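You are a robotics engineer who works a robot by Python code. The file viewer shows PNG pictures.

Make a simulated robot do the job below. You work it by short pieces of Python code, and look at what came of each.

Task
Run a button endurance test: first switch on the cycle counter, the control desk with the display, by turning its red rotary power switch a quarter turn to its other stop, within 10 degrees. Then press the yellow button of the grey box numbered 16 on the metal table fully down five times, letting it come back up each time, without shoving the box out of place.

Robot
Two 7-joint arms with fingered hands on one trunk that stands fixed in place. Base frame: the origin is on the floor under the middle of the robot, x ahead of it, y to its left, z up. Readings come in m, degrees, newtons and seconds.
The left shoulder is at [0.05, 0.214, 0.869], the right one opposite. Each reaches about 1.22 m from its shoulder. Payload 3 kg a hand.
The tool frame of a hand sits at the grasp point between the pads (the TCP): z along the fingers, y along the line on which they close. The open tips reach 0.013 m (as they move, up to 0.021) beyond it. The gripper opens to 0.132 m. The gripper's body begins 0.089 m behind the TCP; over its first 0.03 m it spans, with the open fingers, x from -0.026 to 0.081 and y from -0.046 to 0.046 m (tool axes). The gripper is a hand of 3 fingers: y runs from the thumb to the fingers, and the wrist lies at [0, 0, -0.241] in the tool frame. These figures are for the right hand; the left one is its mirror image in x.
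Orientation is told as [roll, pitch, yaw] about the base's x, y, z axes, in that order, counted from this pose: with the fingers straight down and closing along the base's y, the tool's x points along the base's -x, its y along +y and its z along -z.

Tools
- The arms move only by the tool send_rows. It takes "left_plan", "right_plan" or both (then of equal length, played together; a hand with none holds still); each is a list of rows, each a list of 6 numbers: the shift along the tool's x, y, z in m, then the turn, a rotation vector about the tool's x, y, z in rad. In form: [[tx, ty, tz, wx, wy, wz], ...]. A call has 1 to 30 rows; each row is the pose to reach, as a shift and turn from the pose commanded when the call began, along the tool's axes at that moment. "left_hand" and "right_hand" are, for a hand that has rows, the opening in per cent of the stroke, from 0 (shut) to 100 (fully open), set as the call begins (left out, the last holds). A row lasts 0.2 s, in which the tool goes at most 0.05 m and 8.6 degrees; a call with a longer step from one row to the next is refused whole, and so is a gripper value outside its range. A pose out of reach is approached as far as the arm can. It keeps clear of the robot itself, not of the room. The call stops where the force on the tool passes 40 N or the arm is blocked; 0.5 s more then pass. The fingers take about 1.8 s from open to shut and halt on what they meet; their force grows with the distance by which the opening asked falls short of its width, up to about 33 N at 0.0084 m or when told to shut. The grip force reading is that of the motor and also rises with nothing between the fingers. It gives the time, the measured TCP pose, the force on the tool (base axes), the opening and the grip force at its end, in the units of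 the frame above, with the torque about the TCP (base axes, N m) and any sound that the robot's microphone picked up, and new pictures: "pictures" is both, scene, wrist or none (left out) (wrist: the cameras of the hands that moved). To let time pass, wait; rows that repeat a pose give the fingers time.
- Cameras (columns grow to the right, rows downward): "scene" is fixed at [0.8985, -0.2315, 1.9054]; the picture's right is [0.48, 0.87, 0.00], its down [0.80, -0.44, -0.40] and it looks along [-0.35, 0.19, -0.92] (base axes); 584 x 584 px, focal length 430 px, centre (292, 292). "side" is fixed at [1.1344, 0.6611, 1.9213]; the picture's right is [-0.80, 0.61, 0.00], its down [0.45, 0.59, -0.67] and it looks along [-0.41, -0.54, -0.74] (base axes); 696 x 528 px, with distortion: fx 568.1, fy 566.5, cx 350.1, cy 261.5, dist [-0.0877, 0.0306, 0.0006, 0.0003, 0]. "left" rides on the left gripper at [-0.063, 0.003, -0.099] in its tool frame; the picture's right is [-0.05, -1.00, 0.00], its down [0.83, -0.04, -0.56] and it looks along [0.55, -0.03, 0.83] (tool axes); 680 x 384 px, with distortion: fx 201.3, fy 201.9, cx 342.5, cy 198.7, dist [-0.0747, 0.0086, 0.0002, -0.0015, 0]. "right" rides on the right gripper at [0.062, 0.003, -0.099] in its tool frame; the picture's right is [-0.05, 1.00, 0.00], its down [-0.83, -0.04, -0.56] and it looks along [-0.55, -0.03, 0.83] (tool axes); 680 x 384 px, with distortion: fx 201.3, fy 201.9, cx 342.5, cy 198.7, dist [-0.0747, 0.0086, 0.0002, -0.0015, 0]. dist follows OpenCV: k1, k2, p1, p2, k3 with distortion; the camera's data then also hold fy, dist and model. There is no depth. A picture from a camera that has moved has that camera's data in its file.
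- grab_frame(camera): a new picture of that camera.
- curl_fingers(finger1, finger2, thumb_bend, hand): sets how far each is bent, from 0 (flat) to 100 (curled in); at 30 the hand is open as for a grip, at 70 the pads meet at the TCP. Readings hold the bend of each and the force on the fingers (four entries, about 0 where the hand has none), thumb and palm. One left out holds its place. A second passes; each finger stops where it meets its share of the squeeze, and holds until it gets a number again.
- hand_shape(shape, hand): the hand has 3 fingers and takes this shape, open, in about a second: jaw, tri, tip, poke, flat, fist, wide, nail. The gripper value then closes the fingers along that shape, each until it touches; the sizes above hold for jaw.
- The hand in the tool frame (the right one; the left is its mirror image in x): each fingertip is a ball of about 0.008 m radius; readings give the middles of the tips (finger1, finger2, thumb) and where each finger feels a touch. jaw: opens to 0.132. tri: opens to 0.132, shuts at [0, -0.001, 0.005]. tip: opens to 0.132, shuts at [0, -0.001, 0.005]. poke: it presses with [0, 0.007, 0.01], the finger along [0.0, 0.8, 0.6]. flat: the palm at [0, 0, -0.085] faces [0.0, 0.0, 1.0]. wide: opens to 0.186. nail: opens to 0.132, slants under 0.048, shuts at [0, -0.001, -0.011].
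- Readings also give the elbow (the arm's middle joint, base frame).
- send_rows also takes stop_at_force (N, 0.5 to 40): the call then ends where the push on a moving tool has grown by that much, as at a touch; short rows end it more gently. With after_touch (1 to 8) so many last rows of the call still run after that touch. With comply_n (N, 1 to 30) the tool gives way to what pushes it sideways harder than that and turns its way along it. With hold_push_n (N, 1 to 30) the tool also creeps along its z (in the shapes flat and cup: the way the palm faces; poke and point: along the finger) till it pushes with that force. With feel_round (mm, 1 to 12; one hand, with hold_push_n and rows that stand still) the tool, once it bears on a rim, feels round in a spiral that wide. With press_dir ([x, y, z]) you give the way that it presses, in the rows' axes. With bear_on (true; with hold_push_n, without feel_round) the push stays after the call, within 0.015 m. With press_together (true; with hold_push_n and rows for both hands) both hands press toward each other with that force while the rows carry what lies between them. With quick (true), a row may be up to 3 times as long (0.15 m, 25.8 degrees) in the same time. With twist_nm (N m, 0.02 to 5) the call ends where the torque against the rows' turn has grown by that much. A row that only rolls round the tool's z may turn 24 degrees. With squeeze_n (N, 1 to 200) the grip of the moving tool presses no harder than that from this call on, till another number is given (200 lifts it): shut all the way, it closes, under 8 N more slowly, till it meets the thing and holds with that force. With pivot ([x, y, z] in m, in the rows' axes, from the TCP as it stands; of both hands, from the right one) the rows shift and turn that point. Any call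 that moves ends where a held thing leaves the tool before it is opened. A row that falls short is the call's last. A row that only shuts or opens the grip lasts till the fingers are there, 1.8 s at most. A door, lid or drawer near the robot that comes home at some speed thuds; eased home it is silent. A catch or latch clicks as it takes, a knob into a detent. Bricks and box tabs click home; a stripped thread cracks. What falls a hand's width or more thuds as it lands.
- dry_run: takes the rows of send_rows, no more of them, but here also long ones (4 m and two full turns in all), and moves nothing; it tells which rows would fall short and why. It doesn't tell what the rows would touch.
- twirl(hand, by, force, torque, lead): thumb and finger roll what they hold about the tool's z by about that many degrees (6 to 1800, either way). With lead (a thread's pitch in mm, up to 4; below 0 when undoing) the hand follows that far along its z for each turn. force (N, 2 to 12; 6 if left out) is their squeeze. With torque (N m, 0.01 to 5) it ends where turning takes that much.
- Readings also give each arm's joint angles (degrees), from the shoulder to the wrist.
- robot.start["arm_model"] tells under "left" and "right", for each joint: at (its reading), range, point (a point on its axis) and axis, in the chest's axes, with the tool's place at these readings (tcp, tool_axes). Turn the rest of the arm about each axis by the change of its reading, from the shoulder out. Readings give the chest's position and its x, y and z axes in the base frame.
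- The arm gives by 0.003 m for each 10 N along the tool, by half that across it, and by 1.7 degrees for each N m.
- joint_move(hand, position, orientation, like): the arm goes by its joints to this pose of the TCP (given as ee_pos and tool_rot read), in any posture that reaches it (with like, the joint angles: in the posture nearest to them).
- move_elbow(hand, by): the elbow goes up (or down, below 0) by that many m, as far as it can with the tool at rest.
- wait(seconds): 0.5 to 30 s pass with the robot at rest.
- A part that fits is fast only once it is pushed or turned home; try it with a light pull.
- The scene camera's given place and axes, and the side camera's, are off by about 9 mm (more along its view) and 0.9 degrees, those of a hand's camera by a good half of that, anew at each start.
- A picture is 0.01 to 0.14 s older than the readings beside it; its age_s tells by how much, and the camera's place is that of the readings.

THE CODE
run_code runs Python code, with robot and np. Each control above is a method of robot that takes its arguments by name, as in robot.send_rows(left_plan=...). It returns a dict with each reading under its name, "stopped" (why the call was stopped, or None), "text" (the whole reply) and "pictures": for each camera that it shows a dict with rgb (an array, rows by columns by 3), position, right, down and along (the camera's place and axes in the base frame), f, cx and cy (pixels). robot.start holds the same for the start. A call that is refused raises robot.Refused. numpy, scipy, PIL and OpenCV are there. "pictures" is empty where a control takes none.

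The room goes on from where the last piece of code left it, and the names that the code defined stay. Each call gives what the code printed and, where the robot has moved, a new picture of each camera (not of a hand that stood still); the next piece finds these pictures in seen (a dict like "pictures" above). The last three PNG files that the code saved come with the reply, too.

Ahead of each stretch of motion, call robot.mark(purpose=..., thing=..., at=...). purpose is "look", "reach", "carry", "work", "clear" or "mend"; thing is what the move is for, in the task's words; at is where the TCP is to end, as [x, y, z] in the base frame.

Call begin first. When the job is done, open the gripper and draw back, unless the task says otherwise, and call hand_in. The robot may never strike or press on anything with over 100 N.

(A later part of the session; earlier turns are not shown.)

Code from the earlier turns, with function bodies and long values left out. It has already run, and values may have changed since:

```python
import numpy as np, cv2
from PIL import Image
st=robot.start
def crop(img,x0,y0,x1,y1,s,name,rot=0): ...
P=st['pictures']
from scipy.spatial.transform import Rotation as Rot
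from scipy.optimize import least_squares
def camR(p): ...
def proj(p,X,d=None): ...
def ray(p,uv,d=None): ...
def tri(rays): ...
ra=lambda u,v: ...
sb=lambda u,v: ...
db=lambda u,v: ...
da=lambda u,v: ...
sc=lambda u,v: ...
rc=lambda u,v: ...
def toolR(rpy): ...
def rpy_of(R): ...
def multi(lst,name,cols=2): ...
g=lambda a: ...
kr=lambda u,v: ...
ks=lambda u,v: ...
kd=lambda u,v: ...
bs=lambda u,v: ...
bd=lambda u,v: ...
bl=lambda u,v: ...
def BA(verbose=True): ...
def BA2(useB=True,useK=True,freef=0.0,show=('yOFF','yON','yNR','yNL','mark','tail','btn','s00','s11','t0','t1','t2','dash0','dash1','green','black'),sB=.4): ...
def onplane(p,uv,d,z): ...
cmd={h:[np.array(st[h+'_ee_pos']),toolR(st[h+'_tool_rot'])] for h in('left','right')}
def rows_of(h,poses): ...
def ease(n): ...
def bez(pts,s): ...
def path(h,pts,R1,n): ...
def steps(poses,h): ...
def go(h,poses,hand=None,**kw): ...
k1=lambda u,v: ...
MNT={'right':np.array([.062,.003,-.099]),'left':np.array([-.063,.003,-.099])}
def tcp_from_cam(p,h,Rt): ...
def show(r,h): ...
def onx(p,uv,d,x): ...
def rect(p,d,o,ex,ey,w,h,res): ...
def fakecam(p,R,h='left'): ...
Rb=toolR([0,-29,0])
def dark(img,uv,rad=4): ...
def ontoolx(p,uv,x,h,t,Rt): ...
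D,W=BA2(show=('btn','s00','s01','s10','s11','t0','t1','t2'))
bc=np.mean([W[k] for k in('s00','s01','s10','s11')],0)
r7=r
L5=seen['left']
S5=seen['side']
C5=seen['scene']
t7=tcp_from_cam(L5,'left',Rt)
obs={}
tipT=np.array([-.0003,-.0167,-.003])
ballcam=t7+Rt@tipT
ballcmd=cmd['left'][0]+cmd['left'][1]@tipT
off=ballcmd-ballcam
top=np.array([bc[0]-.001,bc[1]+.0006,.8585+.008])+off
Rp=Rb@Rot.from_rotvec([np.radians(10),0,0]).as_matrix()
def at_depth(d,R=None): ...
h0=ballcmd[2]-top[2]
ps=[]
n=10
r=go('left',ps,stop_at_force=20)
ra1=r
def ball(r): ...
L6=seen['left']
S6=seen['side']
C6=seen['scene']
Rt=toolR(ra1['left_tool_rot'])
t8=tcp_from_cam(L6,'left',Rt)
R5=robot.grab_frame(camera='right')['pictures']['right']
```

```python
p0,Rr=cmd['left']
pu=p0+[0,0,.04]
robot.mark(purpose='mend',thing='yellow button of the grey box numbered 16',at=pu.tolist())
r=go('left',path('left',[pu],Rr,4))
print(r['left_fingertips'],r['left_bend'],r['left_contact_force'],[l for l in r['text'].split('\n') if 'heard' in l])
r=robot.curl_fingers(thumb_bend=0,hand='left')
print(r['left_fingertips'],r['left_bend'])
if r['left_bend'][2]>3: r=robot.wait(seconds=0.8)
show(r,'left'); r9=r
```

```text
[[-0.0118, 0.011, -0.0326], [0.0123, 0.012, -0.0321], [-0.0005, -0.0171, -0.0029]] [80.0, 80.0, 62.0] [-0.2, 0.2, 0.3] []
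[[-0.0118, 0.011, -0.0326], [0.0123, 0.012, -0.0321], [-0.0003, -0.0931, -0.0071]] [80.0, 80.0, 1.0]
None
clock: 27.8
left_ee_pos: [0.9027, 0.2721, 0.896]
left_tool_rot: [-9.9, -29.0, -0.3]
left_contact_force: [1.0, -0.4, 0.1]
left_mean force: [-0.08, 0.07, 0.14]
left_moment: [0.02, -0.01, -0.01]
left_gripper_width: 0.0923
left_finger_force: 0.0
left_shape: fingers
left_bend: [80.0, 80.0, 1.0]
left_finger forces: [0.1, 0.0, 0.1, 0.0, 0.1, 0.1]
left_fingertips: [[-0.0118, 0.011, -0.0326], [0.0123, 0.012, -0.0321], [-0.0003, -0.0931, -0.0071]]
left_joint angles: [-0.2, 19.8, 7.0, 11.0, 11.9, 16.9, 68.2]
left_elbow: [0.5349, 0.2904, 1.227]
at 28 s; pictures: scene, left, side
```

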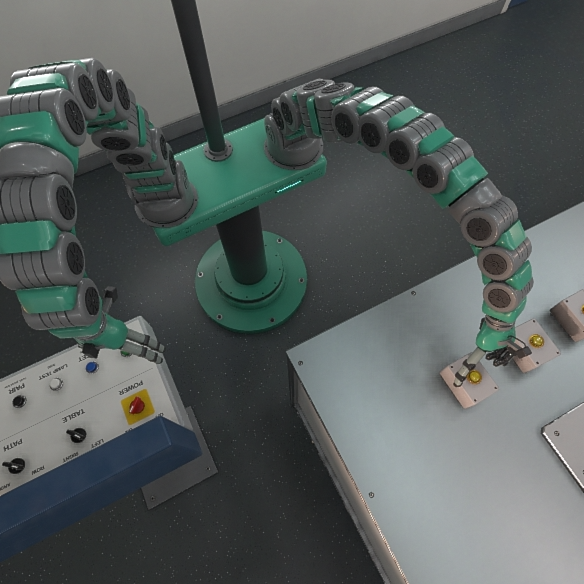

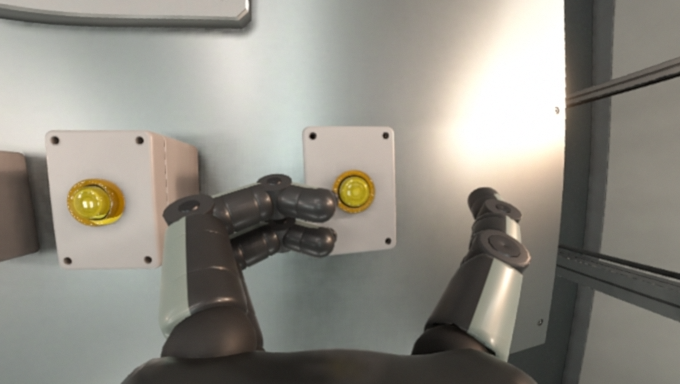

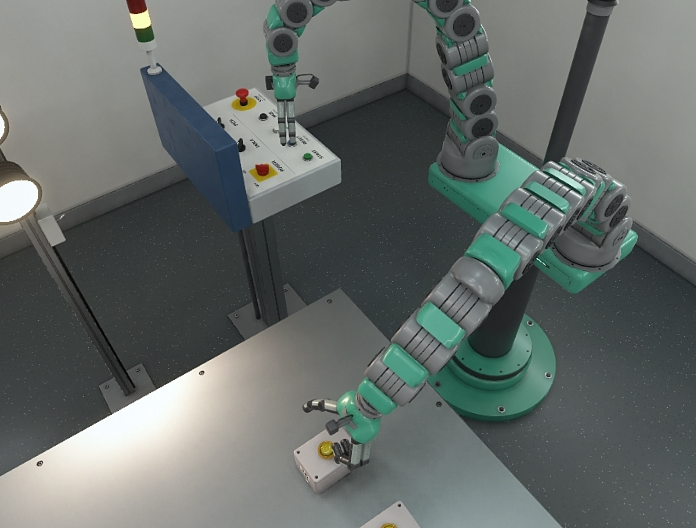

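```python
L7=seen['left']; S7=seen['side']; C7=seen['scene']
Rt=toolR(r9['left_tool_rot']); t9=tcp_from_cam(L7,'left',Rt); print(t9,cmd['left'][0])
crop(g(L7['rgb']),400,160,560,384,5,'a.png')
multi([(g(S7['rgb']),290,385,380,475,6.6),(g(C7['rgb']),440,320,530,410,6.6)],'b.png')
print(proj(L7,t9+Rt@np.array(r9['left_fingertips'][2]),D['left']))
for k,uv in dict(s00=(387,240),s10=(385,135),s11=(313,135)).items():
    o=dark(L7['rgb'],uv,6)
    print(k,np.round(o,1),proj(L7,W[k],D['left']).round(1),(onplane(L7,o,D['left'],bc[2])-W[k]).round(4))
```

```text
[0.90192587 0.27176622 0.8966101 ] [0.90342251 0.27283962 0.8939877 ]
[[494.60591528 203.90888549]]
s00 [388.2 241.1] [[387.1 238.9]] [-0.0022 -0.001   0.    ]
s10 [385.7 135.7] [[384.3 133.2]] [-0.0022 -0.0011  0.0001]
s11 [312.8 136.1] [[311.5 133.4]] [-0.0022 -0.001  -0.0003]
at 28 s; pictures: a.png, b.png
```

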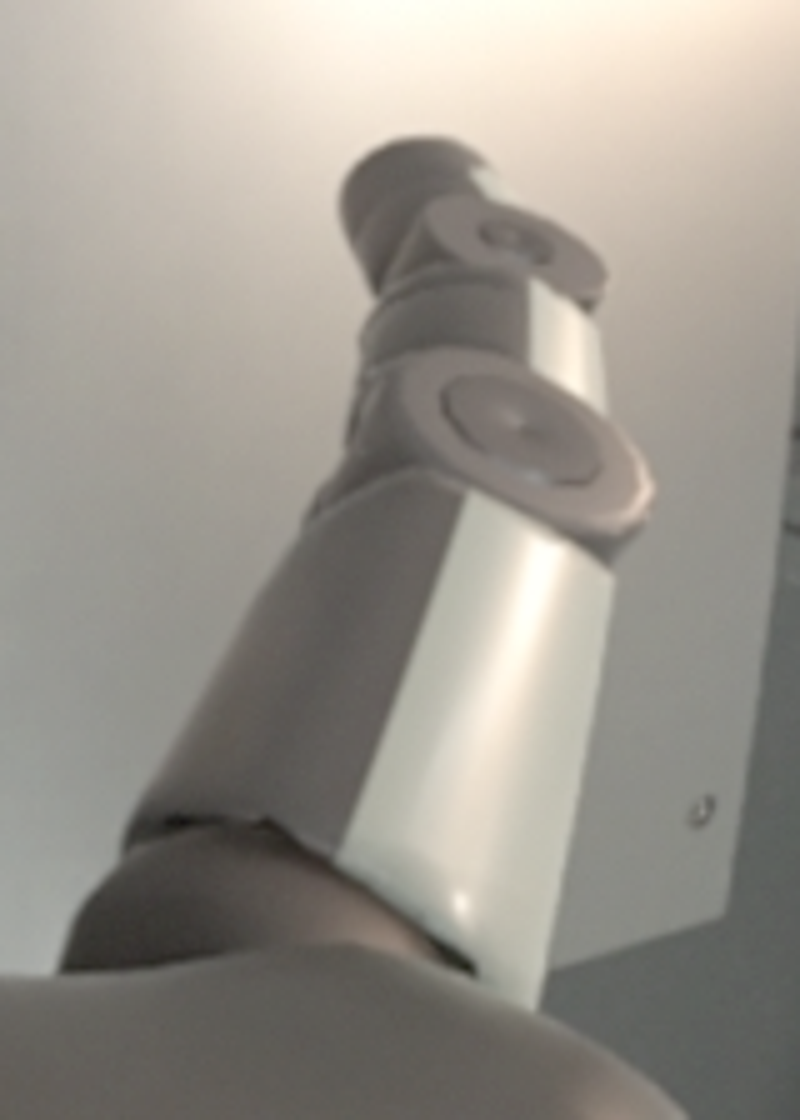

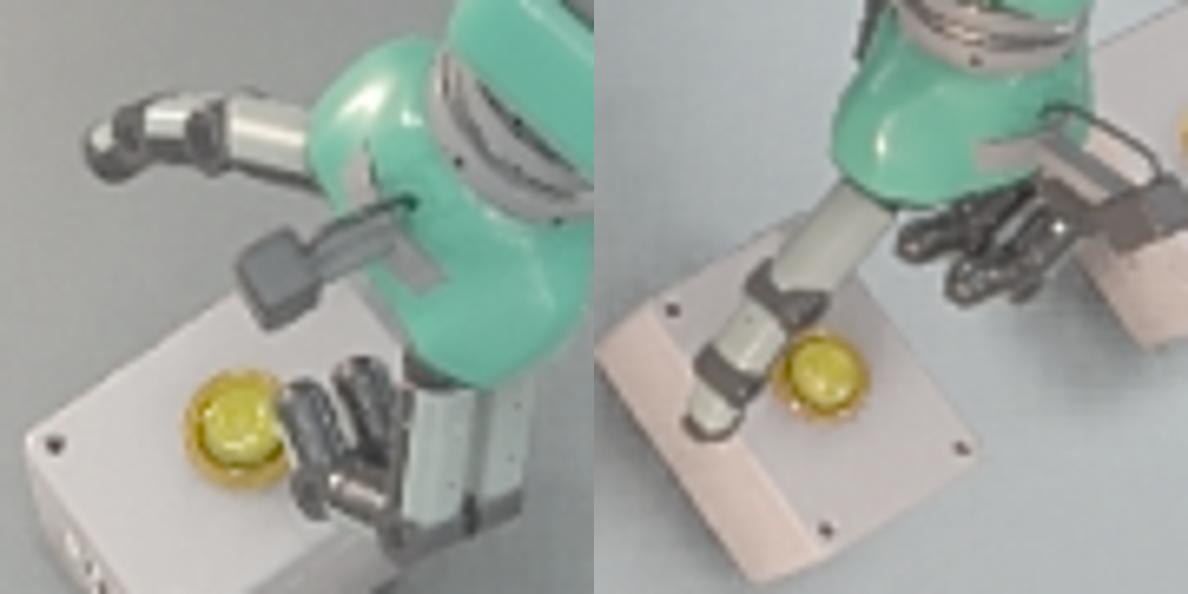

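```python
J={nm:ontoolx(L7,uv,x,'left',t9,Rt) for nm,uv,x in[('tip',(484,202),0),('DIP',(503,208),-.0095),('PIP',(504.6,246),-.012)]}
print(J)
for a in('DIP','PIP'):
    d=J['tip']-J[a]; print(a,np.degrees(np.arctan2(d[1],d[2])),np.hypot(d[1],d[2]))
tipT=np.array([0,-.095,-.008])
parts={'f2tip':([.012,.012,-.032],.009),'f2DIP':([.0215,.031,-.028],.010),'f2PIP':([.024,.058,-.04],.012),'palm':([.028,.046,-.089],0)}
for roll in(5,0,-5,-10,-15,-20):
    R=Rb@Rot.from_rotvec([np.radians(roll),0,0]).as_matrix()
    print(roll,{k:(np.array([.9,.257,.864])+R@(np.array(p)-tipT)-[0,0,rad]).round(3).tolist() for k,(p,rad) in parts.items()})
    print(robot.dry_run(left_plan=rows_of('left',[(np.array([.9,.257,z])-R@tipT,R) for z in(.89,.85)]))['text'].split('\n')[0])
```

```text
{'tip': array([ 0.    , -0.0873, -0.005 ]), 'DIP': array([-0.0095, -0.0819, -0.0245]), 'PIP': array([-0.012 , -0.0612, -0.0535])}
DIP -15.478638165418362 0.020233882474700697
PIP -28.28666433010922 0.055076855393168554
5 {'f2tip': [0.882, 0.366, 0.862], 'f2DIP': [0.877, 0.384, 0.851], 'f2PIP': [0.87, 0.412, 0.857], 'palm': [0.842, 0.405, 0.91]}
every row is in reach
0 {'f2tip': [0.878, 0.364, 0.87], 'f2DIP': [0.871, 0.383, 0.861], 'f2PIP': [0.863, 0.41, 0.868], 'palm': [0.836, 0.398, 0.921]}
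every row is in reach
-5 {'f2tip': [0.873, 0.362, 0.878], 'f2DIP': [0.866, 0.381, 0.871], 'f2PIP': [0.857, 0.407, 0.88], 'palm': [0.83, 0.39, 0.932]}
every row is in reach
-10 {'f2tip': [0.869, 0.358, 0.886], 'f2DIP': [0.861, 0.378, 0.88], 'f2PIP': [0.851, 0.402, 0.891], 'palm': [0.825, 0.382, 0.942]}
every row is in reach
-15 {'f2tip': [0.865, 0.354, 0.894], 'f2DIP': [0.856, 0.374, 0.889], 'f2PIP': [0.845, 0.397, 0.902], 'palm': [0.82, 0.372, 0.951]}
every row is in reach
-20 {'f2tip': [0.861, 0.349, 0.901], 'f2DIP': [0.851, 0.369, 0.898], 'f2PIP': [0.839, 0.39, 0.912], 'palm': [0.815, 0.362, 0.959]}
every row is in reach
at 28 s; pictures: scene, side
```

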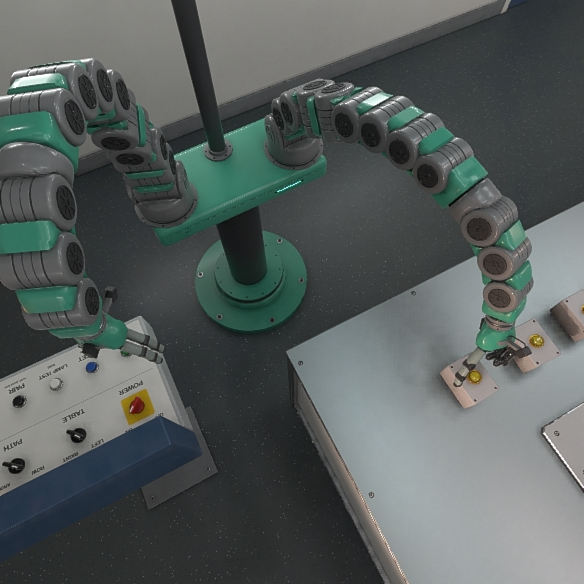

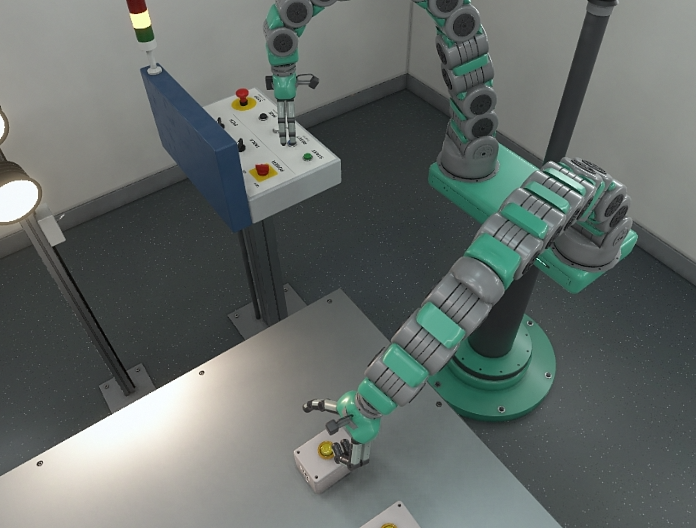

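```python
Rp=Rb@Rot.from_rotvec([np.radians(-10),0,0]).as_matrix()
bh=np.array([.9005,.2568,.883])
p0,Rr=cmd['left']; b0=p0+Rr@tipT
ps=[]
for s in ease(7):
    R=Rb@Rot.from_rotvec([np.radians(10-20*s),0,0]).as_matrix()
    ps.append((bez([b0,bh+[0,-.015,.025],bh],s)-R@tipT,R))
print(steps(ps,'left'))
robot.mark(purpose='reach',thing='yellow button of the grey box numbered 16',at=ps[-1][0].tolist())
r=go('left',ps); r10=r
show(r,'left'); print(ball(r))
```

```text
(np.float64(0.02185133313651734), np.float64(5.066894594990977))
None
clock: 29.5
left_ee_pos: [0.8963, 0.3514, 0.8933]
left_tool_rot: [9.9, -29.3, -0.2]
left_contact_force: [-0.1, -0.5, 0.0]
left_moment: [0.0, -0.02, -0.01]
left_gripper_width: 0.0954
left_finger_force: 0.0
left_shape: fingers
left_bend: [80.0, 80.0, 0.0]
left_finger forces: [0.0, 0.1, 0.0, 0.1, 0.1, 0.0]
left_fingertips: [[-0.0118, 0.011, -0.0326], [0.0123, 0.012, -0.0321], [-0.0001, -0.0956, -0.009]]
left_joint angles: [8.0, 19.1, -0.8, 12.7, -8.6, 14.1, 90.9]
left_elbow: [0.5317, 0.2715, 1.2362]
left joints allow a turn about the tool's z of: [260.0, -80.0]
[0.89975788 0.25566353 0.88674699]
at 30 s; pictures: scene, left, side
```

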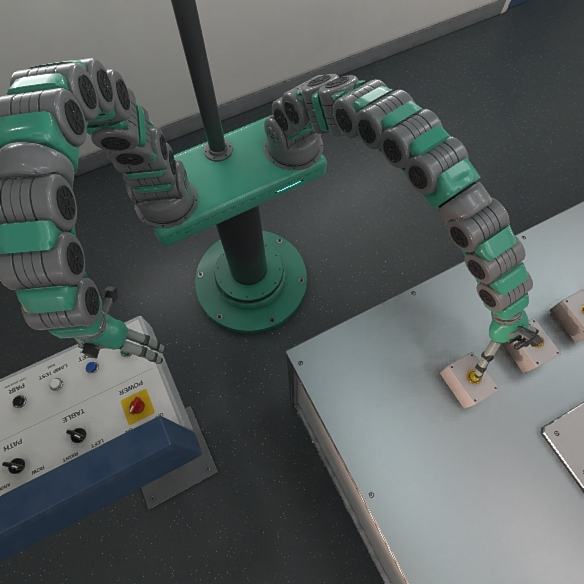

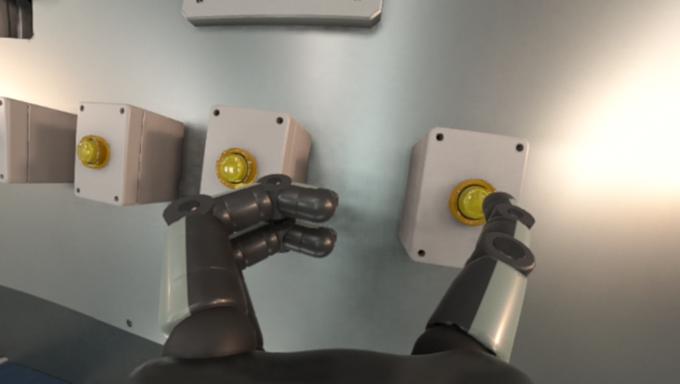

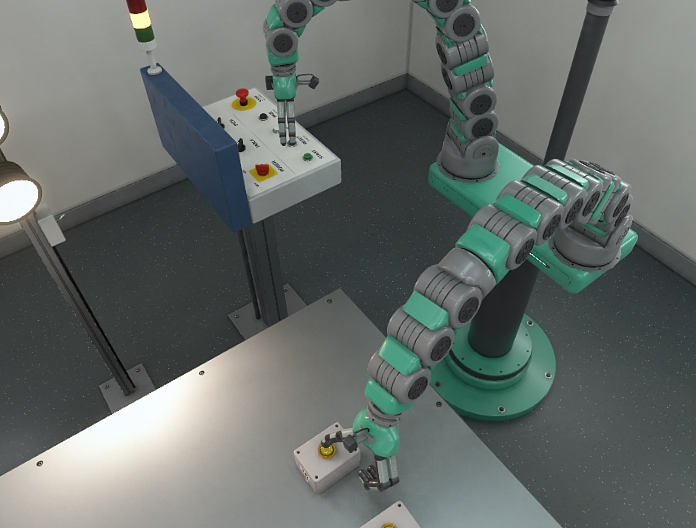

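```python
L8=seen['left']; S8=seen['side']; C8=seen['scene']
def toolpose_from_cam(p):
    Rs=toolR(st['left_tool_rot']); R=camR(p)@camR(P['left']).T@Rs
    return np.array(p['position'])-R@MNT['left'],R
def lidfit(p,guess=None):
    # pose of the camera against the lid's screws: returns the shift of the lid as seen
    t,R=toolpose_from_cam(p); ks=['s01','s10','s11']; o={}
    for k in ks:
        uv=proj(p,W[k]+[-.002,-.001,0],D['left'])[0]
        for _ in range(2): uv=np.array(dark(p['rgb'],uv,7))
        o[k]=uv
    s=least_squares(lambda x:np.concatenate([proj(p,W[k]+x,D['left'])[0]-o[k] for k in ks]),np.zeros(3),x_scale=.001)
    return t,R,s.x,s.fun,o
t,R,sh,fu,o=lidfit(L8); print(t,rpy_of(R),sh.round(4),fu.round(2),o)
tipT=np.array([0,-.0956,-.009])
print('ball rel. lid centre',(t+R@tipT-(bc+sh)).round(4), proj(L8,t+R@tipT,D['left']))
crop(g(L8['rgb']),400,110,560,290,6,'a.png')
multi([(g(S8['rgb']),300,415,380,495,7.5),(g(C8['rgb']),440,335,520,415,7.5)],'b.png')
```

```text
[0.89630589 0.35066761 0.89215406] [  9.83368604 -29.31343419  -0.12805411] [-0.0021 -0.0022 -0.0004] [ 0.29  0.29 -0.29 -0.31 -0.01  0.05] {'s01': array([421.4364785 , 253.04561261]), 's10': array([519.7378966 , 147.81260271]), 's11': array([439.73688921, 137.17652324])}
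ball rel. lid centre [0.0004 0.0004 0.0376] [[499.76864949 205.89981005]]
at 30 s; pictures: a.png, b.png
```

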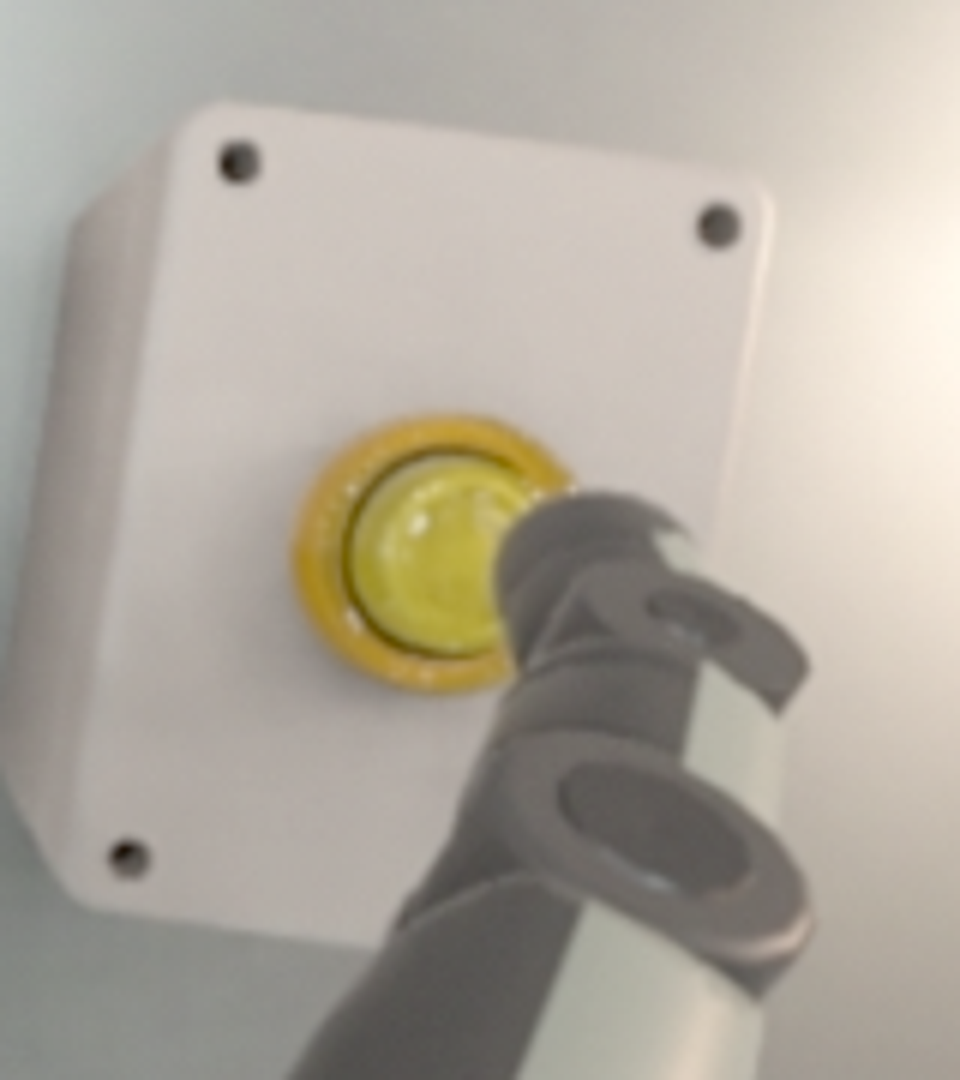

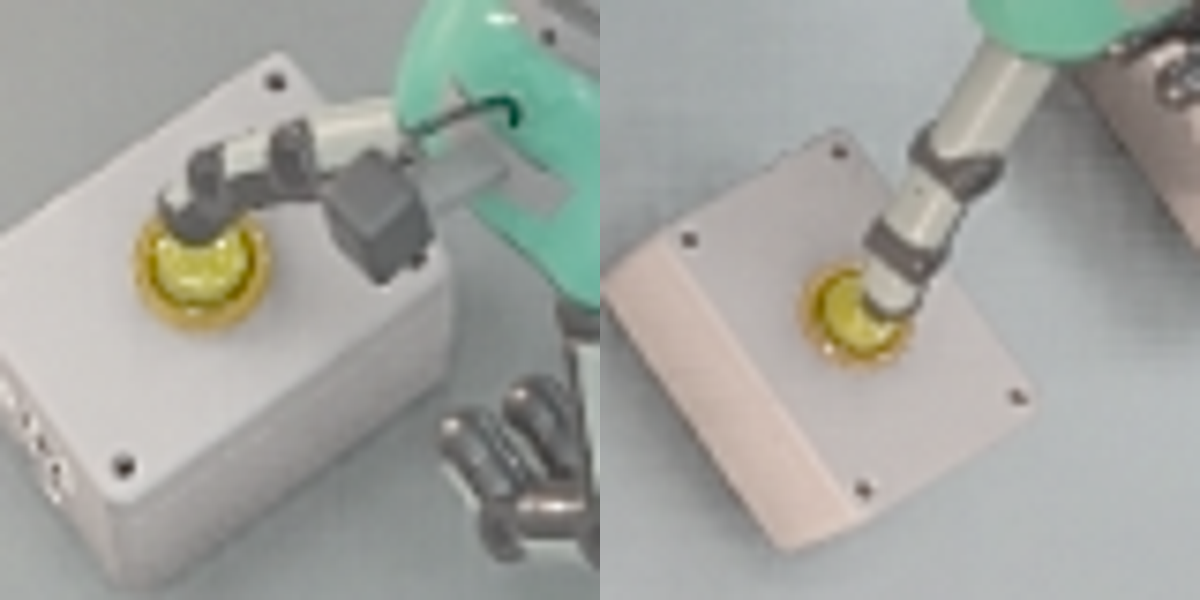

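```python
pH=cmd['left'][0].copy()
def down(d): return (pH-[0,0,d],Rp)
robot.mark(purpose='work',thing='yellow button of the grey box numbered 16',at=down(.023)[0].tolist())
r=go('left',[down(d) for d in(.003,.008,.013,.017,.020,.022,.023)],stop_at_force=15); rp1=r
show(r,'left'); print(ball(r))
```

```text
None
clock: 31.4
left_ee_pos: [0.8947, 0.3505, 0.8732]
left_tool_rot: [7.9, -29.1, 0.7]
left_contact_force: [-1.5, -3.6, 11.5]
left_moment: [-1.18, -0.03, -0.13]
left_gripper_width: 0.0933
left_finger_force: 5.8
left_shape: fingers
left_bend: [80.0, 80.0, 0.0]
left_finger forces: [0.1, 0.0, 0.0, 0.0, 11.3, 0.1]
left_fingertips: [[-0.0118, 0.011, -0.0326], [0.0123, 0.012, -0.0321], [0.0002, -0.0927, -0.0072]]
left_touch: [-, -, [0.0054, -0.1021, -0.0017]]
left_joint angles: [7.4, 19.4, 0.0, 12.9, -7.1, 13.5, 89.5]
left_elbow: [0.5341, 0.2758, 1.2261]
left joints allow a turn about the tool's z of: [260.0, -80.0]
[0.89838698 0.25772829 0.86820136]
at 31 s; pictures: scene, left, side
```

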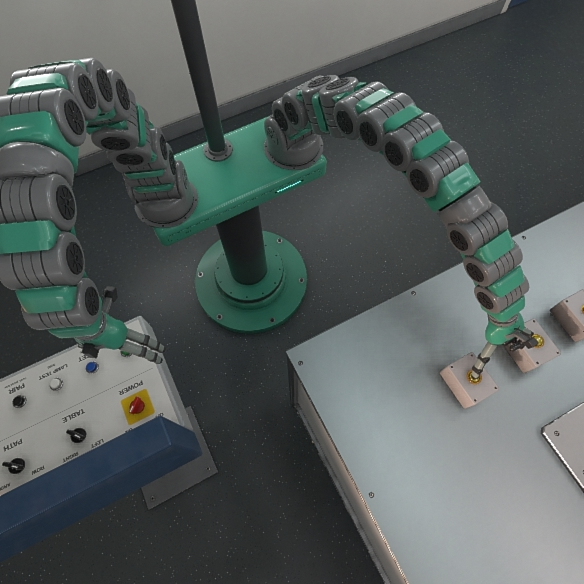

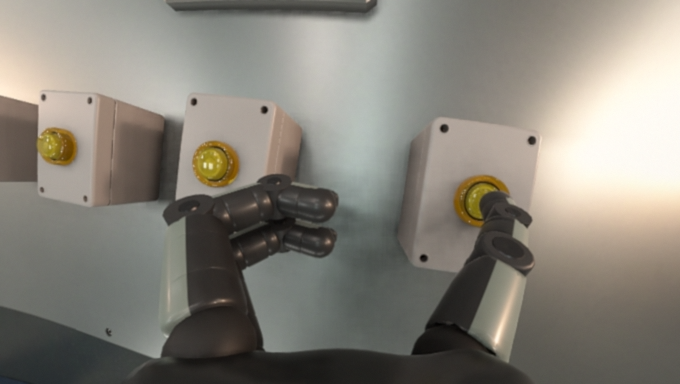

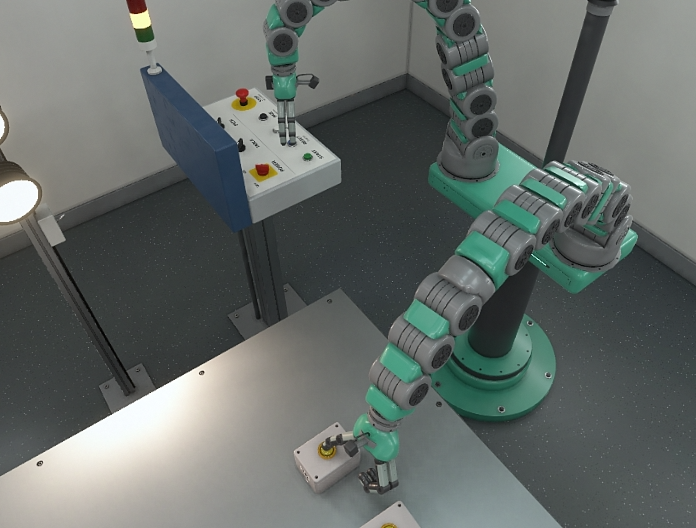

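```python
L9=seen['left']; S9=seen['side']; C9=seen['scene']
t,R,sh,fu,o=lidfit(L9); print(t,rpy_of(R),sh.round(4),fu.round(2))
print('ball rel. lid',(t+R@np.array(rp1['left_fingertips'][2])-(bc+sh)).round(4),'touch',(t+R@np.array([0.0054,-0.1021,-0.0017])-(bc+sh)).round(4))
def topview(p,z=.0065,res=.0001):
    t,R,sh,fu,o=lidfit(p); c=bc+sh
    return rect(p,D['left'],[c[0]+.028,c[1]+.028,c[2]+z],[0,-1,0],[-1,0,0],.056,.056,res)
Image.fromarray(np.hstack([g(topview(L8)),g(topview(L9))])).save('a.png')
multi([(S8['rgb'],310,433,345,468,16),(S9['rgb'],310,433,345,468,16),(C8['rgb'],457,360,492,395,16),(C9['rgb'],457,360,492,395,16)],'b.png')
R5=robot.grab_frame(camera='right')['pictures']['right']; crop(R5['rgb'],280,220,460,340,4,'c.png',180)
print(rp1['text'][-300:])
```

```text
[0.89584694 0.35039299 0.87240845] [  7.81793049 -29.07149381   0.79822741] [-0.001  -0.0001 -0.0004] [ 0.27  0.34 -0.4  -0.14  0.11 -0.16]
ball rel. lid [-0.0007  0.0011  0.0195] touch [-0.0019 -0.0075  0.011 ]
0.0038]]
right_joint angles: [21.8, 6.1, 2.2, 19.0, -4.4, 28.6, -77.8]
right_elbow: [0.2996, -0.3349, 1.4417]
left joints allow a turn about the tool's z of: [260.0, -80.0]
chest position: [-0.0006, -0.0005, 0.9544]
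chest axes: [[1.0, -0.0003, 0.0002], [0.0003, 1.0, 0.0001], [-0.0002, -0.0001, 1.0]]
at 31 s; pictures: a.png, b.png, c.png
```

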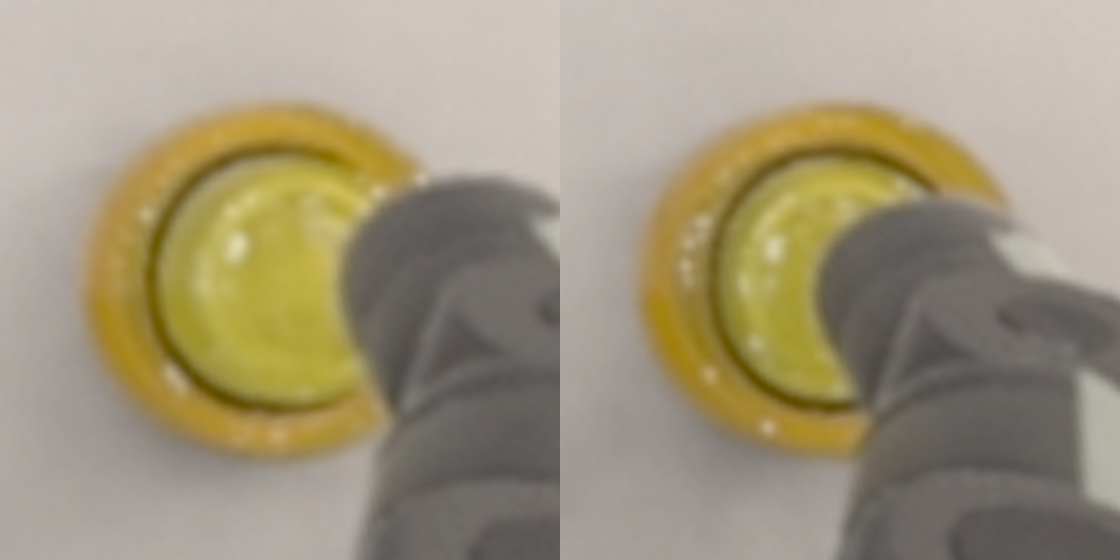

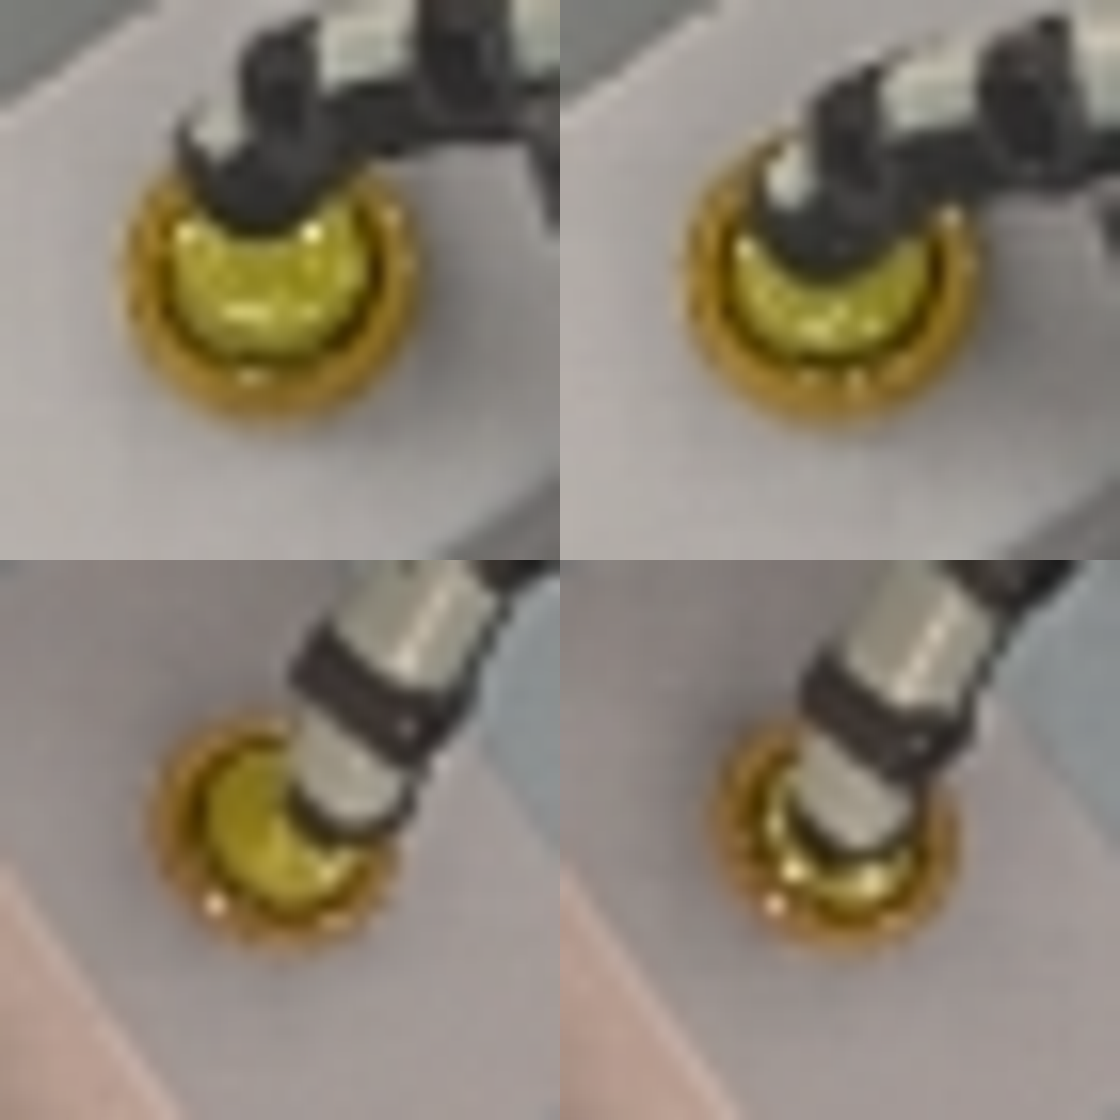

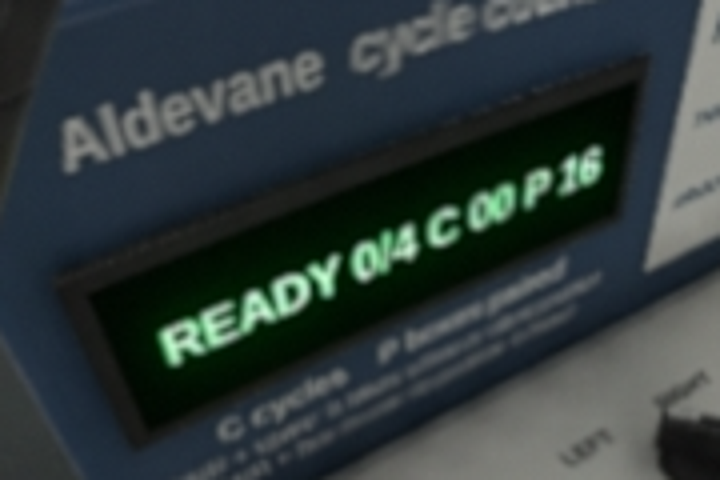

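```python
pD=pH+np.array([-.0003,-.001,-.026])
robot.mark(purpose='work',thing='yellow button of the grey box numbered 16',at=pD.tolist())
r=go('left',[((cmd['left'][0]+pD)/2,Rp),(pD,Rp)],stop_at_force=14); rp2=r
show(r,'left'); print(ball(r))
```

```text
None
clock: 32.3
left_ee_pos: [0.8947, 0.3463, 0.8738]
left_tool_rot: [6.7, -29.3, 0.8]
left_contact_force: [-3.5, -0.2, 16.9]
left_moment: [-1.64, 0.0, -0.31]
left_gripper_width: 0.0899
left_finger_force: 8.1
left_shape: fingers
left_bend: [80.0, 80.0, 3.0]
left_finger forces: [0.0, 0.1, 0.1, 0.1, 16.7, 0.0]
left_fingertips: [[-0.0118, 0.011, -0.0326], [0.0123, 0.012, -0.0321], [0.0005, -0.0903, -0.0051]]
left_touch: [-, -, [0.0051, -0.0979, 0.0016]]
left_joint angles: [6.9, 19.4, 0.6, 13.0, -5.9, 13.4, 88.0]
left_elbow: [0.5338, 0.2789, 1.2268]
left joints allow a turn about the tool's z of: [260.0, -80.0]
[0.89820125 0.25606176 0.86878492]
at 32 s; pictures: scene, left, side
```

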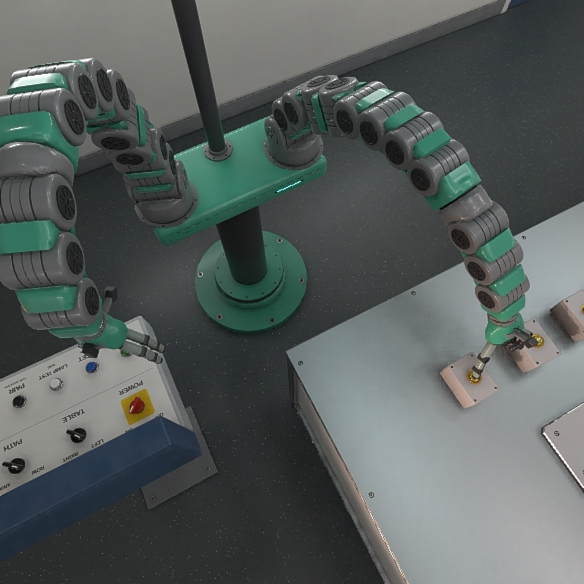

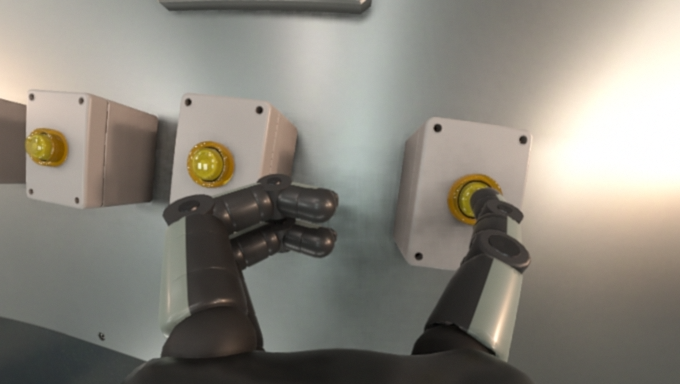

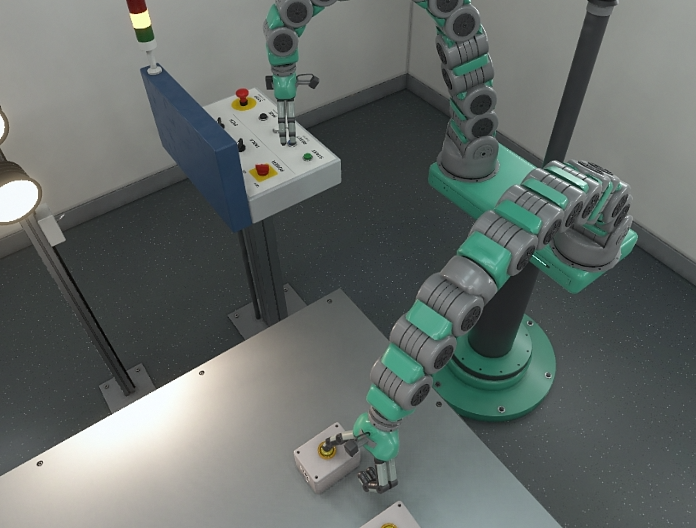

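```python
L10=seen['left']; S10=seen['side']; C10=seen['scene']
t,R,sh,fu,o=lidfit(L10); print(t,rpy_of(R),sh.round(4),fu.round(2))
print('ball rel. lid',(t+R@np.array(rp2['left_fingertips'][2])-(bc+sh)).round(4),'touch',rp2.get('left_touch'))
tv=[topview(p) for p in(L8,L9,L10)]
Image.fromarray(np.hstack([g(a)[60:500,40:440] for a in tv])).save('a.png')
multi([(p['rgb'],310,433,345,468,11) for p in(S8,S9,S10)]+[(p['rgb'],457,360,492,395,11) for p in(C8,C9,C10)],'b.png',3)
for a in tv: print(a[270:300,130:260:5].astype(float).mean((0,2)).round().astype(int).tolist())
def boxpx(S,C): return np.round([dark(S['rgb'],uv,3) for uv in[(336.8,426),(316.5,477.2),(298.3,452.3)]]+[dark(C['rgb'],uv,3) for uv in[(451.9,367),(495.6,387.9),(475,400.1)]],2).tolist()
print(boxpx(P['side'],P['scene'])); print(boxpx(S10,C10))
```

```text
[0.89538913 0.34679999 0.87221522] [  6.66637615 -29.28996346   0.96048695] [-0.0015 -0.0007 -0.0016] [ 0.39  0.45 -0.51 -0.4   0.1  -0.01]
ball rel. lid [-0.0007  0.0006  0.0204] touch [None, None, [0.0051, -0.0979, 0.0016]]
[77, 74, 70, 53, 41, 46, 65, 82, 85, 83, 83, 86, 94, 106, 119, 125, 122, 115, 112, 113, 111, 106, 102, 100, 98, 97]
[84, 74, 69, 58, 44, 42, 54, 67, 73, 84, 105, 119, 113, 106, 103, 104, 105, 99, 92, 88, 87, 86, 89, 92, 87, 71]
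[80, 78, 71, 57, 42, 43, 57, 66, 73, 85, 104, 119, 119, 108, 103, 99, 97, 93, 93, 94, 89, 73, 57, 50, 49, 50]
[[336.72, 425.74], [316.62, 477.39], [298.32, 452.28], [451.31, 366.55], [495.77, 388.03], [474.99, 400.8]]
[[336.67, 425.85], [316.57, 477.47], [298.21, 452.29], [451.27, 366.63], [495.8, 388.02], [474.96, 400.92]]
at 32 s; pictures: a.png, b.png
```

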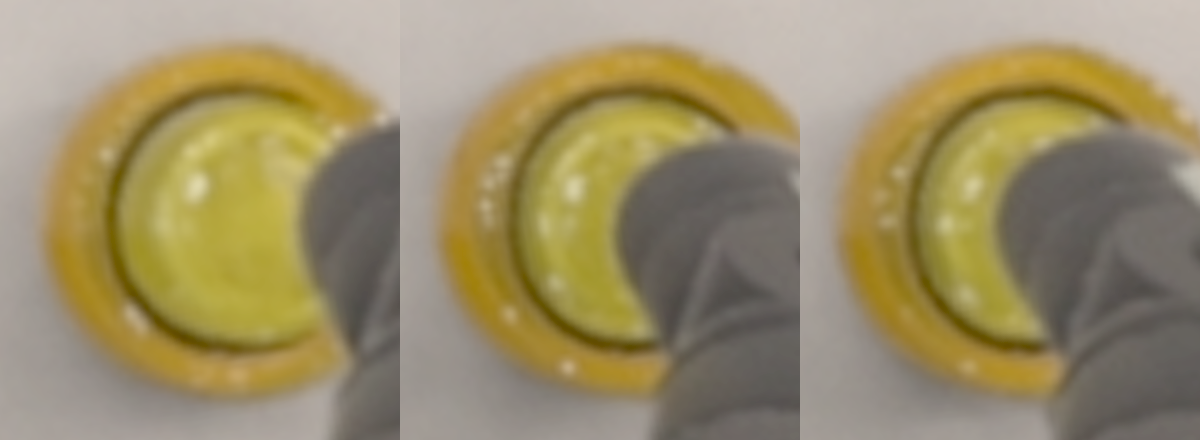

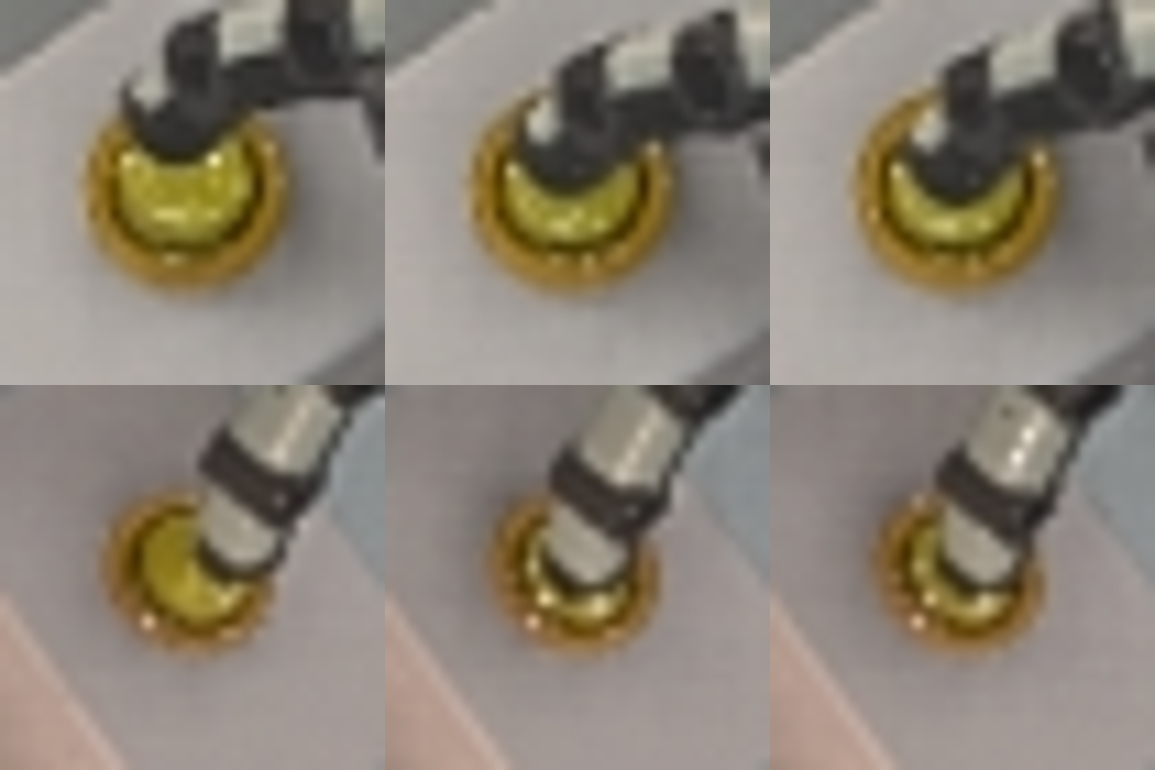

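```python
def lidfit2(p,ks):
    t,R=toolpose_from_cam(p); o={}
    for k in ks:
        uv=proj(p,W[k]+[-.002,-.001,0],D['left'])[0]
        for _ in range(3): uv=np.array(dark(p['rgb'],uv,7))
        o[k]=uv
    s=least_squares(lambda x:np.concatenate([proj(p,W[k]+x,D['left'])[0]-o[k] for k in ks]),np.zeros(3),x_scale=.001)
    return t,R,s.x
ims=[]
for nm,p,ks,rr in[('L6',L6,['s00','s01','s10','s11'],ra1),('L7',L7,['s00','s10','s11'],None),('L8',L8,['s01','s10','s11'],None),('L9',L9,['s01','s10','s11'],rp1),('L10',L10,['s01','s10','s11'],rp2)]:
    t,R,sh=lidfit2(p,ks); c=bc+sh
    print(nm,'cam rel',(p['position']-c).round(4),sh.round(4))
    if rr is not None: print('   touch',(t+R@np.array(rr['left_touch'][2])-c).round(4),'ball',(t+R@np.array(rr['left_fingertips'][2])-c).round(4))
    a=rect(p,D['left'],[c[0]+.02,c[1]+.02,c[2]+.0105],[0,-1,0],[-1,0,0],.04,.04,.0001)
    a=np.clip((a.astype(float)-30)*1.4,0,255).astype(np.uint8).copy()
    cv2.circle(a,(200,200),85,(255,0,0),1); cv2.drawMarker(a,(200,200),(255,0,0))
    ims.append(a)
ims.append(np.zeros_like(ims[0]))
Image.fromarray(np.vstack([np.hstack(ims[:3]),np.hstack(ims[3:])])).save('a.png')
multi([(p['rgb'],310,433,345,468,11) for p in(S7,S6,S10)]+[(p['rgb'],457,360,492,395,11) for p in(C7,C6,C10)],'b.png',3)
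```

```text
L6 cam rel [0.0104 0.0358 0.1232] [-0.0026 -0.0011  0.0003]
   touch [-0.0061  0.0075  0.0144] ball [-0.0061  0.0076  0.0246]
L7 cam rel [0.0111 0.036  0.1626] [-0.0024 -0.001   0.0009]
L8 cam rel [0.0039 0.0822 0.1604] [-0.0021 -0.0022 -0.0004]
L9 cam rel [0.0028 0.0835 0.141 ] [-0.001  -0.0001 -0.0004]
   touch [-0.0019 -0.0075  0.011 ] ball [-0.0007  0.0011  0.0195]
L10 cam rel [0.0023 0.0824 0.1423] [-0.0015 -0.0007 -0.0016]
   touch [-0.001  -0.0062  0.0116] ball [-0.0007  0.0006  0.0204]
at 32 s; pictures: a.png, b.png
```

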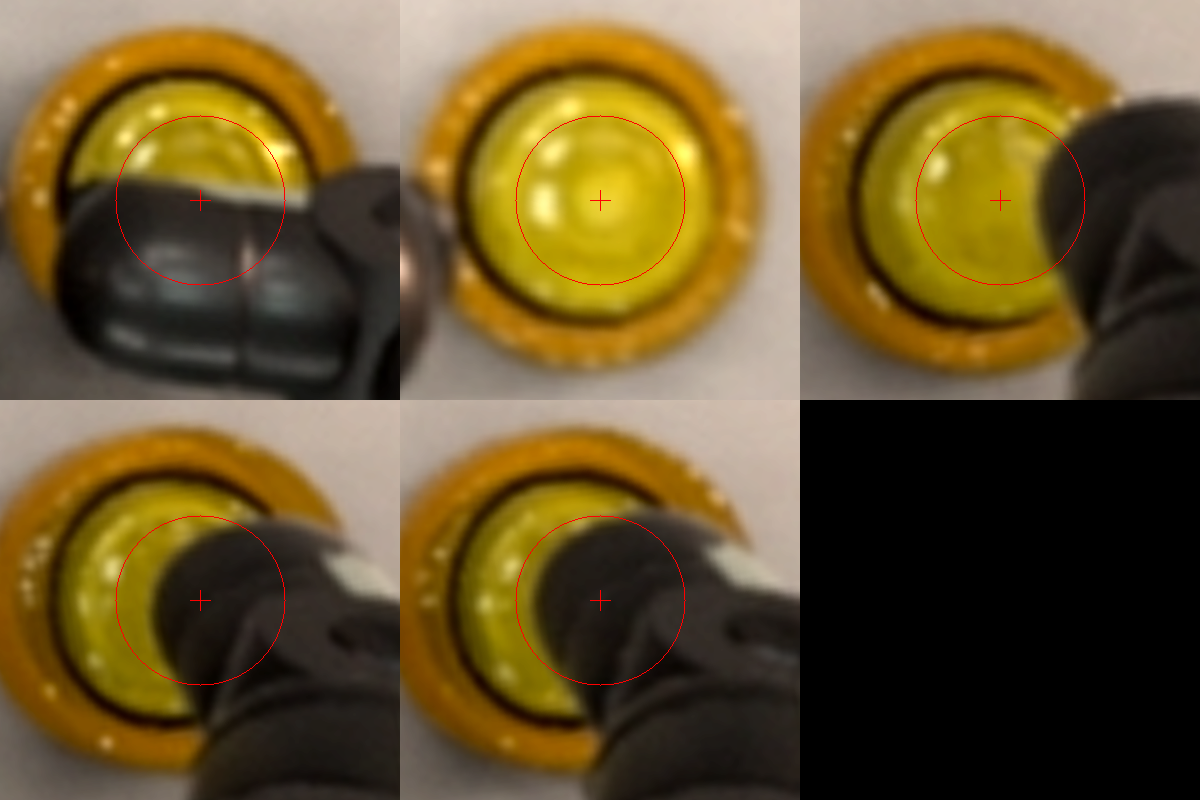

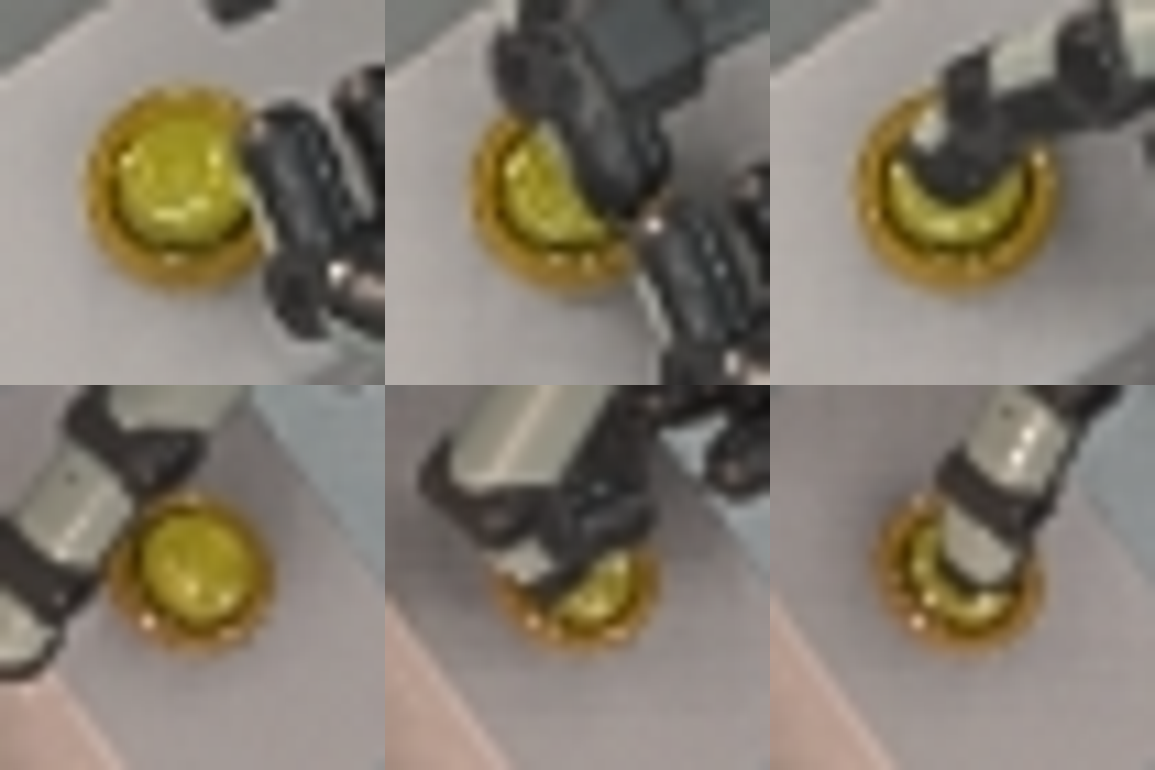

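```python
import matplotlib; matplotlib.use('Agg'); import matplotlib.pyplot as plt
def polar(p,ks,z):
    t,R,sh=lidfit2(p,ks); c=bc+sh
    th=np.radians(np.arange(-180,180,.5)); rr=np.arange(0,.02,.00006)
    X=np.stack([c[0]+rr[:,None]*np.cos(th),c[1]-rr[:,None]*np.sin(th),np.full((len(rr),len(th)),c[2]+z)],-1)
    uv=proj(p,X.reshape(-1,3),D['left']).reshape(len(rr),len(th),2).astype(np.float32)-.5
    return cv2.remap(p['rgb'],uv[...,0],uv[...,1],cv2.INTER_CUBIC)
L=[('L5 free',L5,['s00','s10','s11']),('L7 free',L7,['s00','s10','s11']),('L6 2N',L6,['s00','s01','s10','s11']),('L8 free',L8,['s01','s10','s11']),('L10 17N',L10,['s01','s10','s11'])]
fig,ax=plt.subplots(5,1,figsize=(11,13))
for a,(nm,p,ks) in zip(ax,L):
    a.imshow(np.clip(polar(p,ks,.0065)*1.3,0,255).astype(np.uint8),extent=(-180,180,20,0),aspect='auto'); a.set_title(nm); a.set_ylim(19,4); a.grid(alpha=.3)
plt.tight_layout(); plt.savefig('a.png',dpi=90)
multi([(L7['rgb'],325,160,385,220,10),(L6['rgb'],333,160,403,230,600/70)],'b.png')
```

```text
Traceback (most recent call last):
  File "code41", line 2, in <module>
    import matplotlib; matplotlib.use('Agg'); import matplotlib.pyplot as plt
    ^^^^^^^^^^^^^^^^^
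ModuleNotFoundError: No module named 'matplotlib'
at 32 s; pictures: none, as the robot has not moved
```

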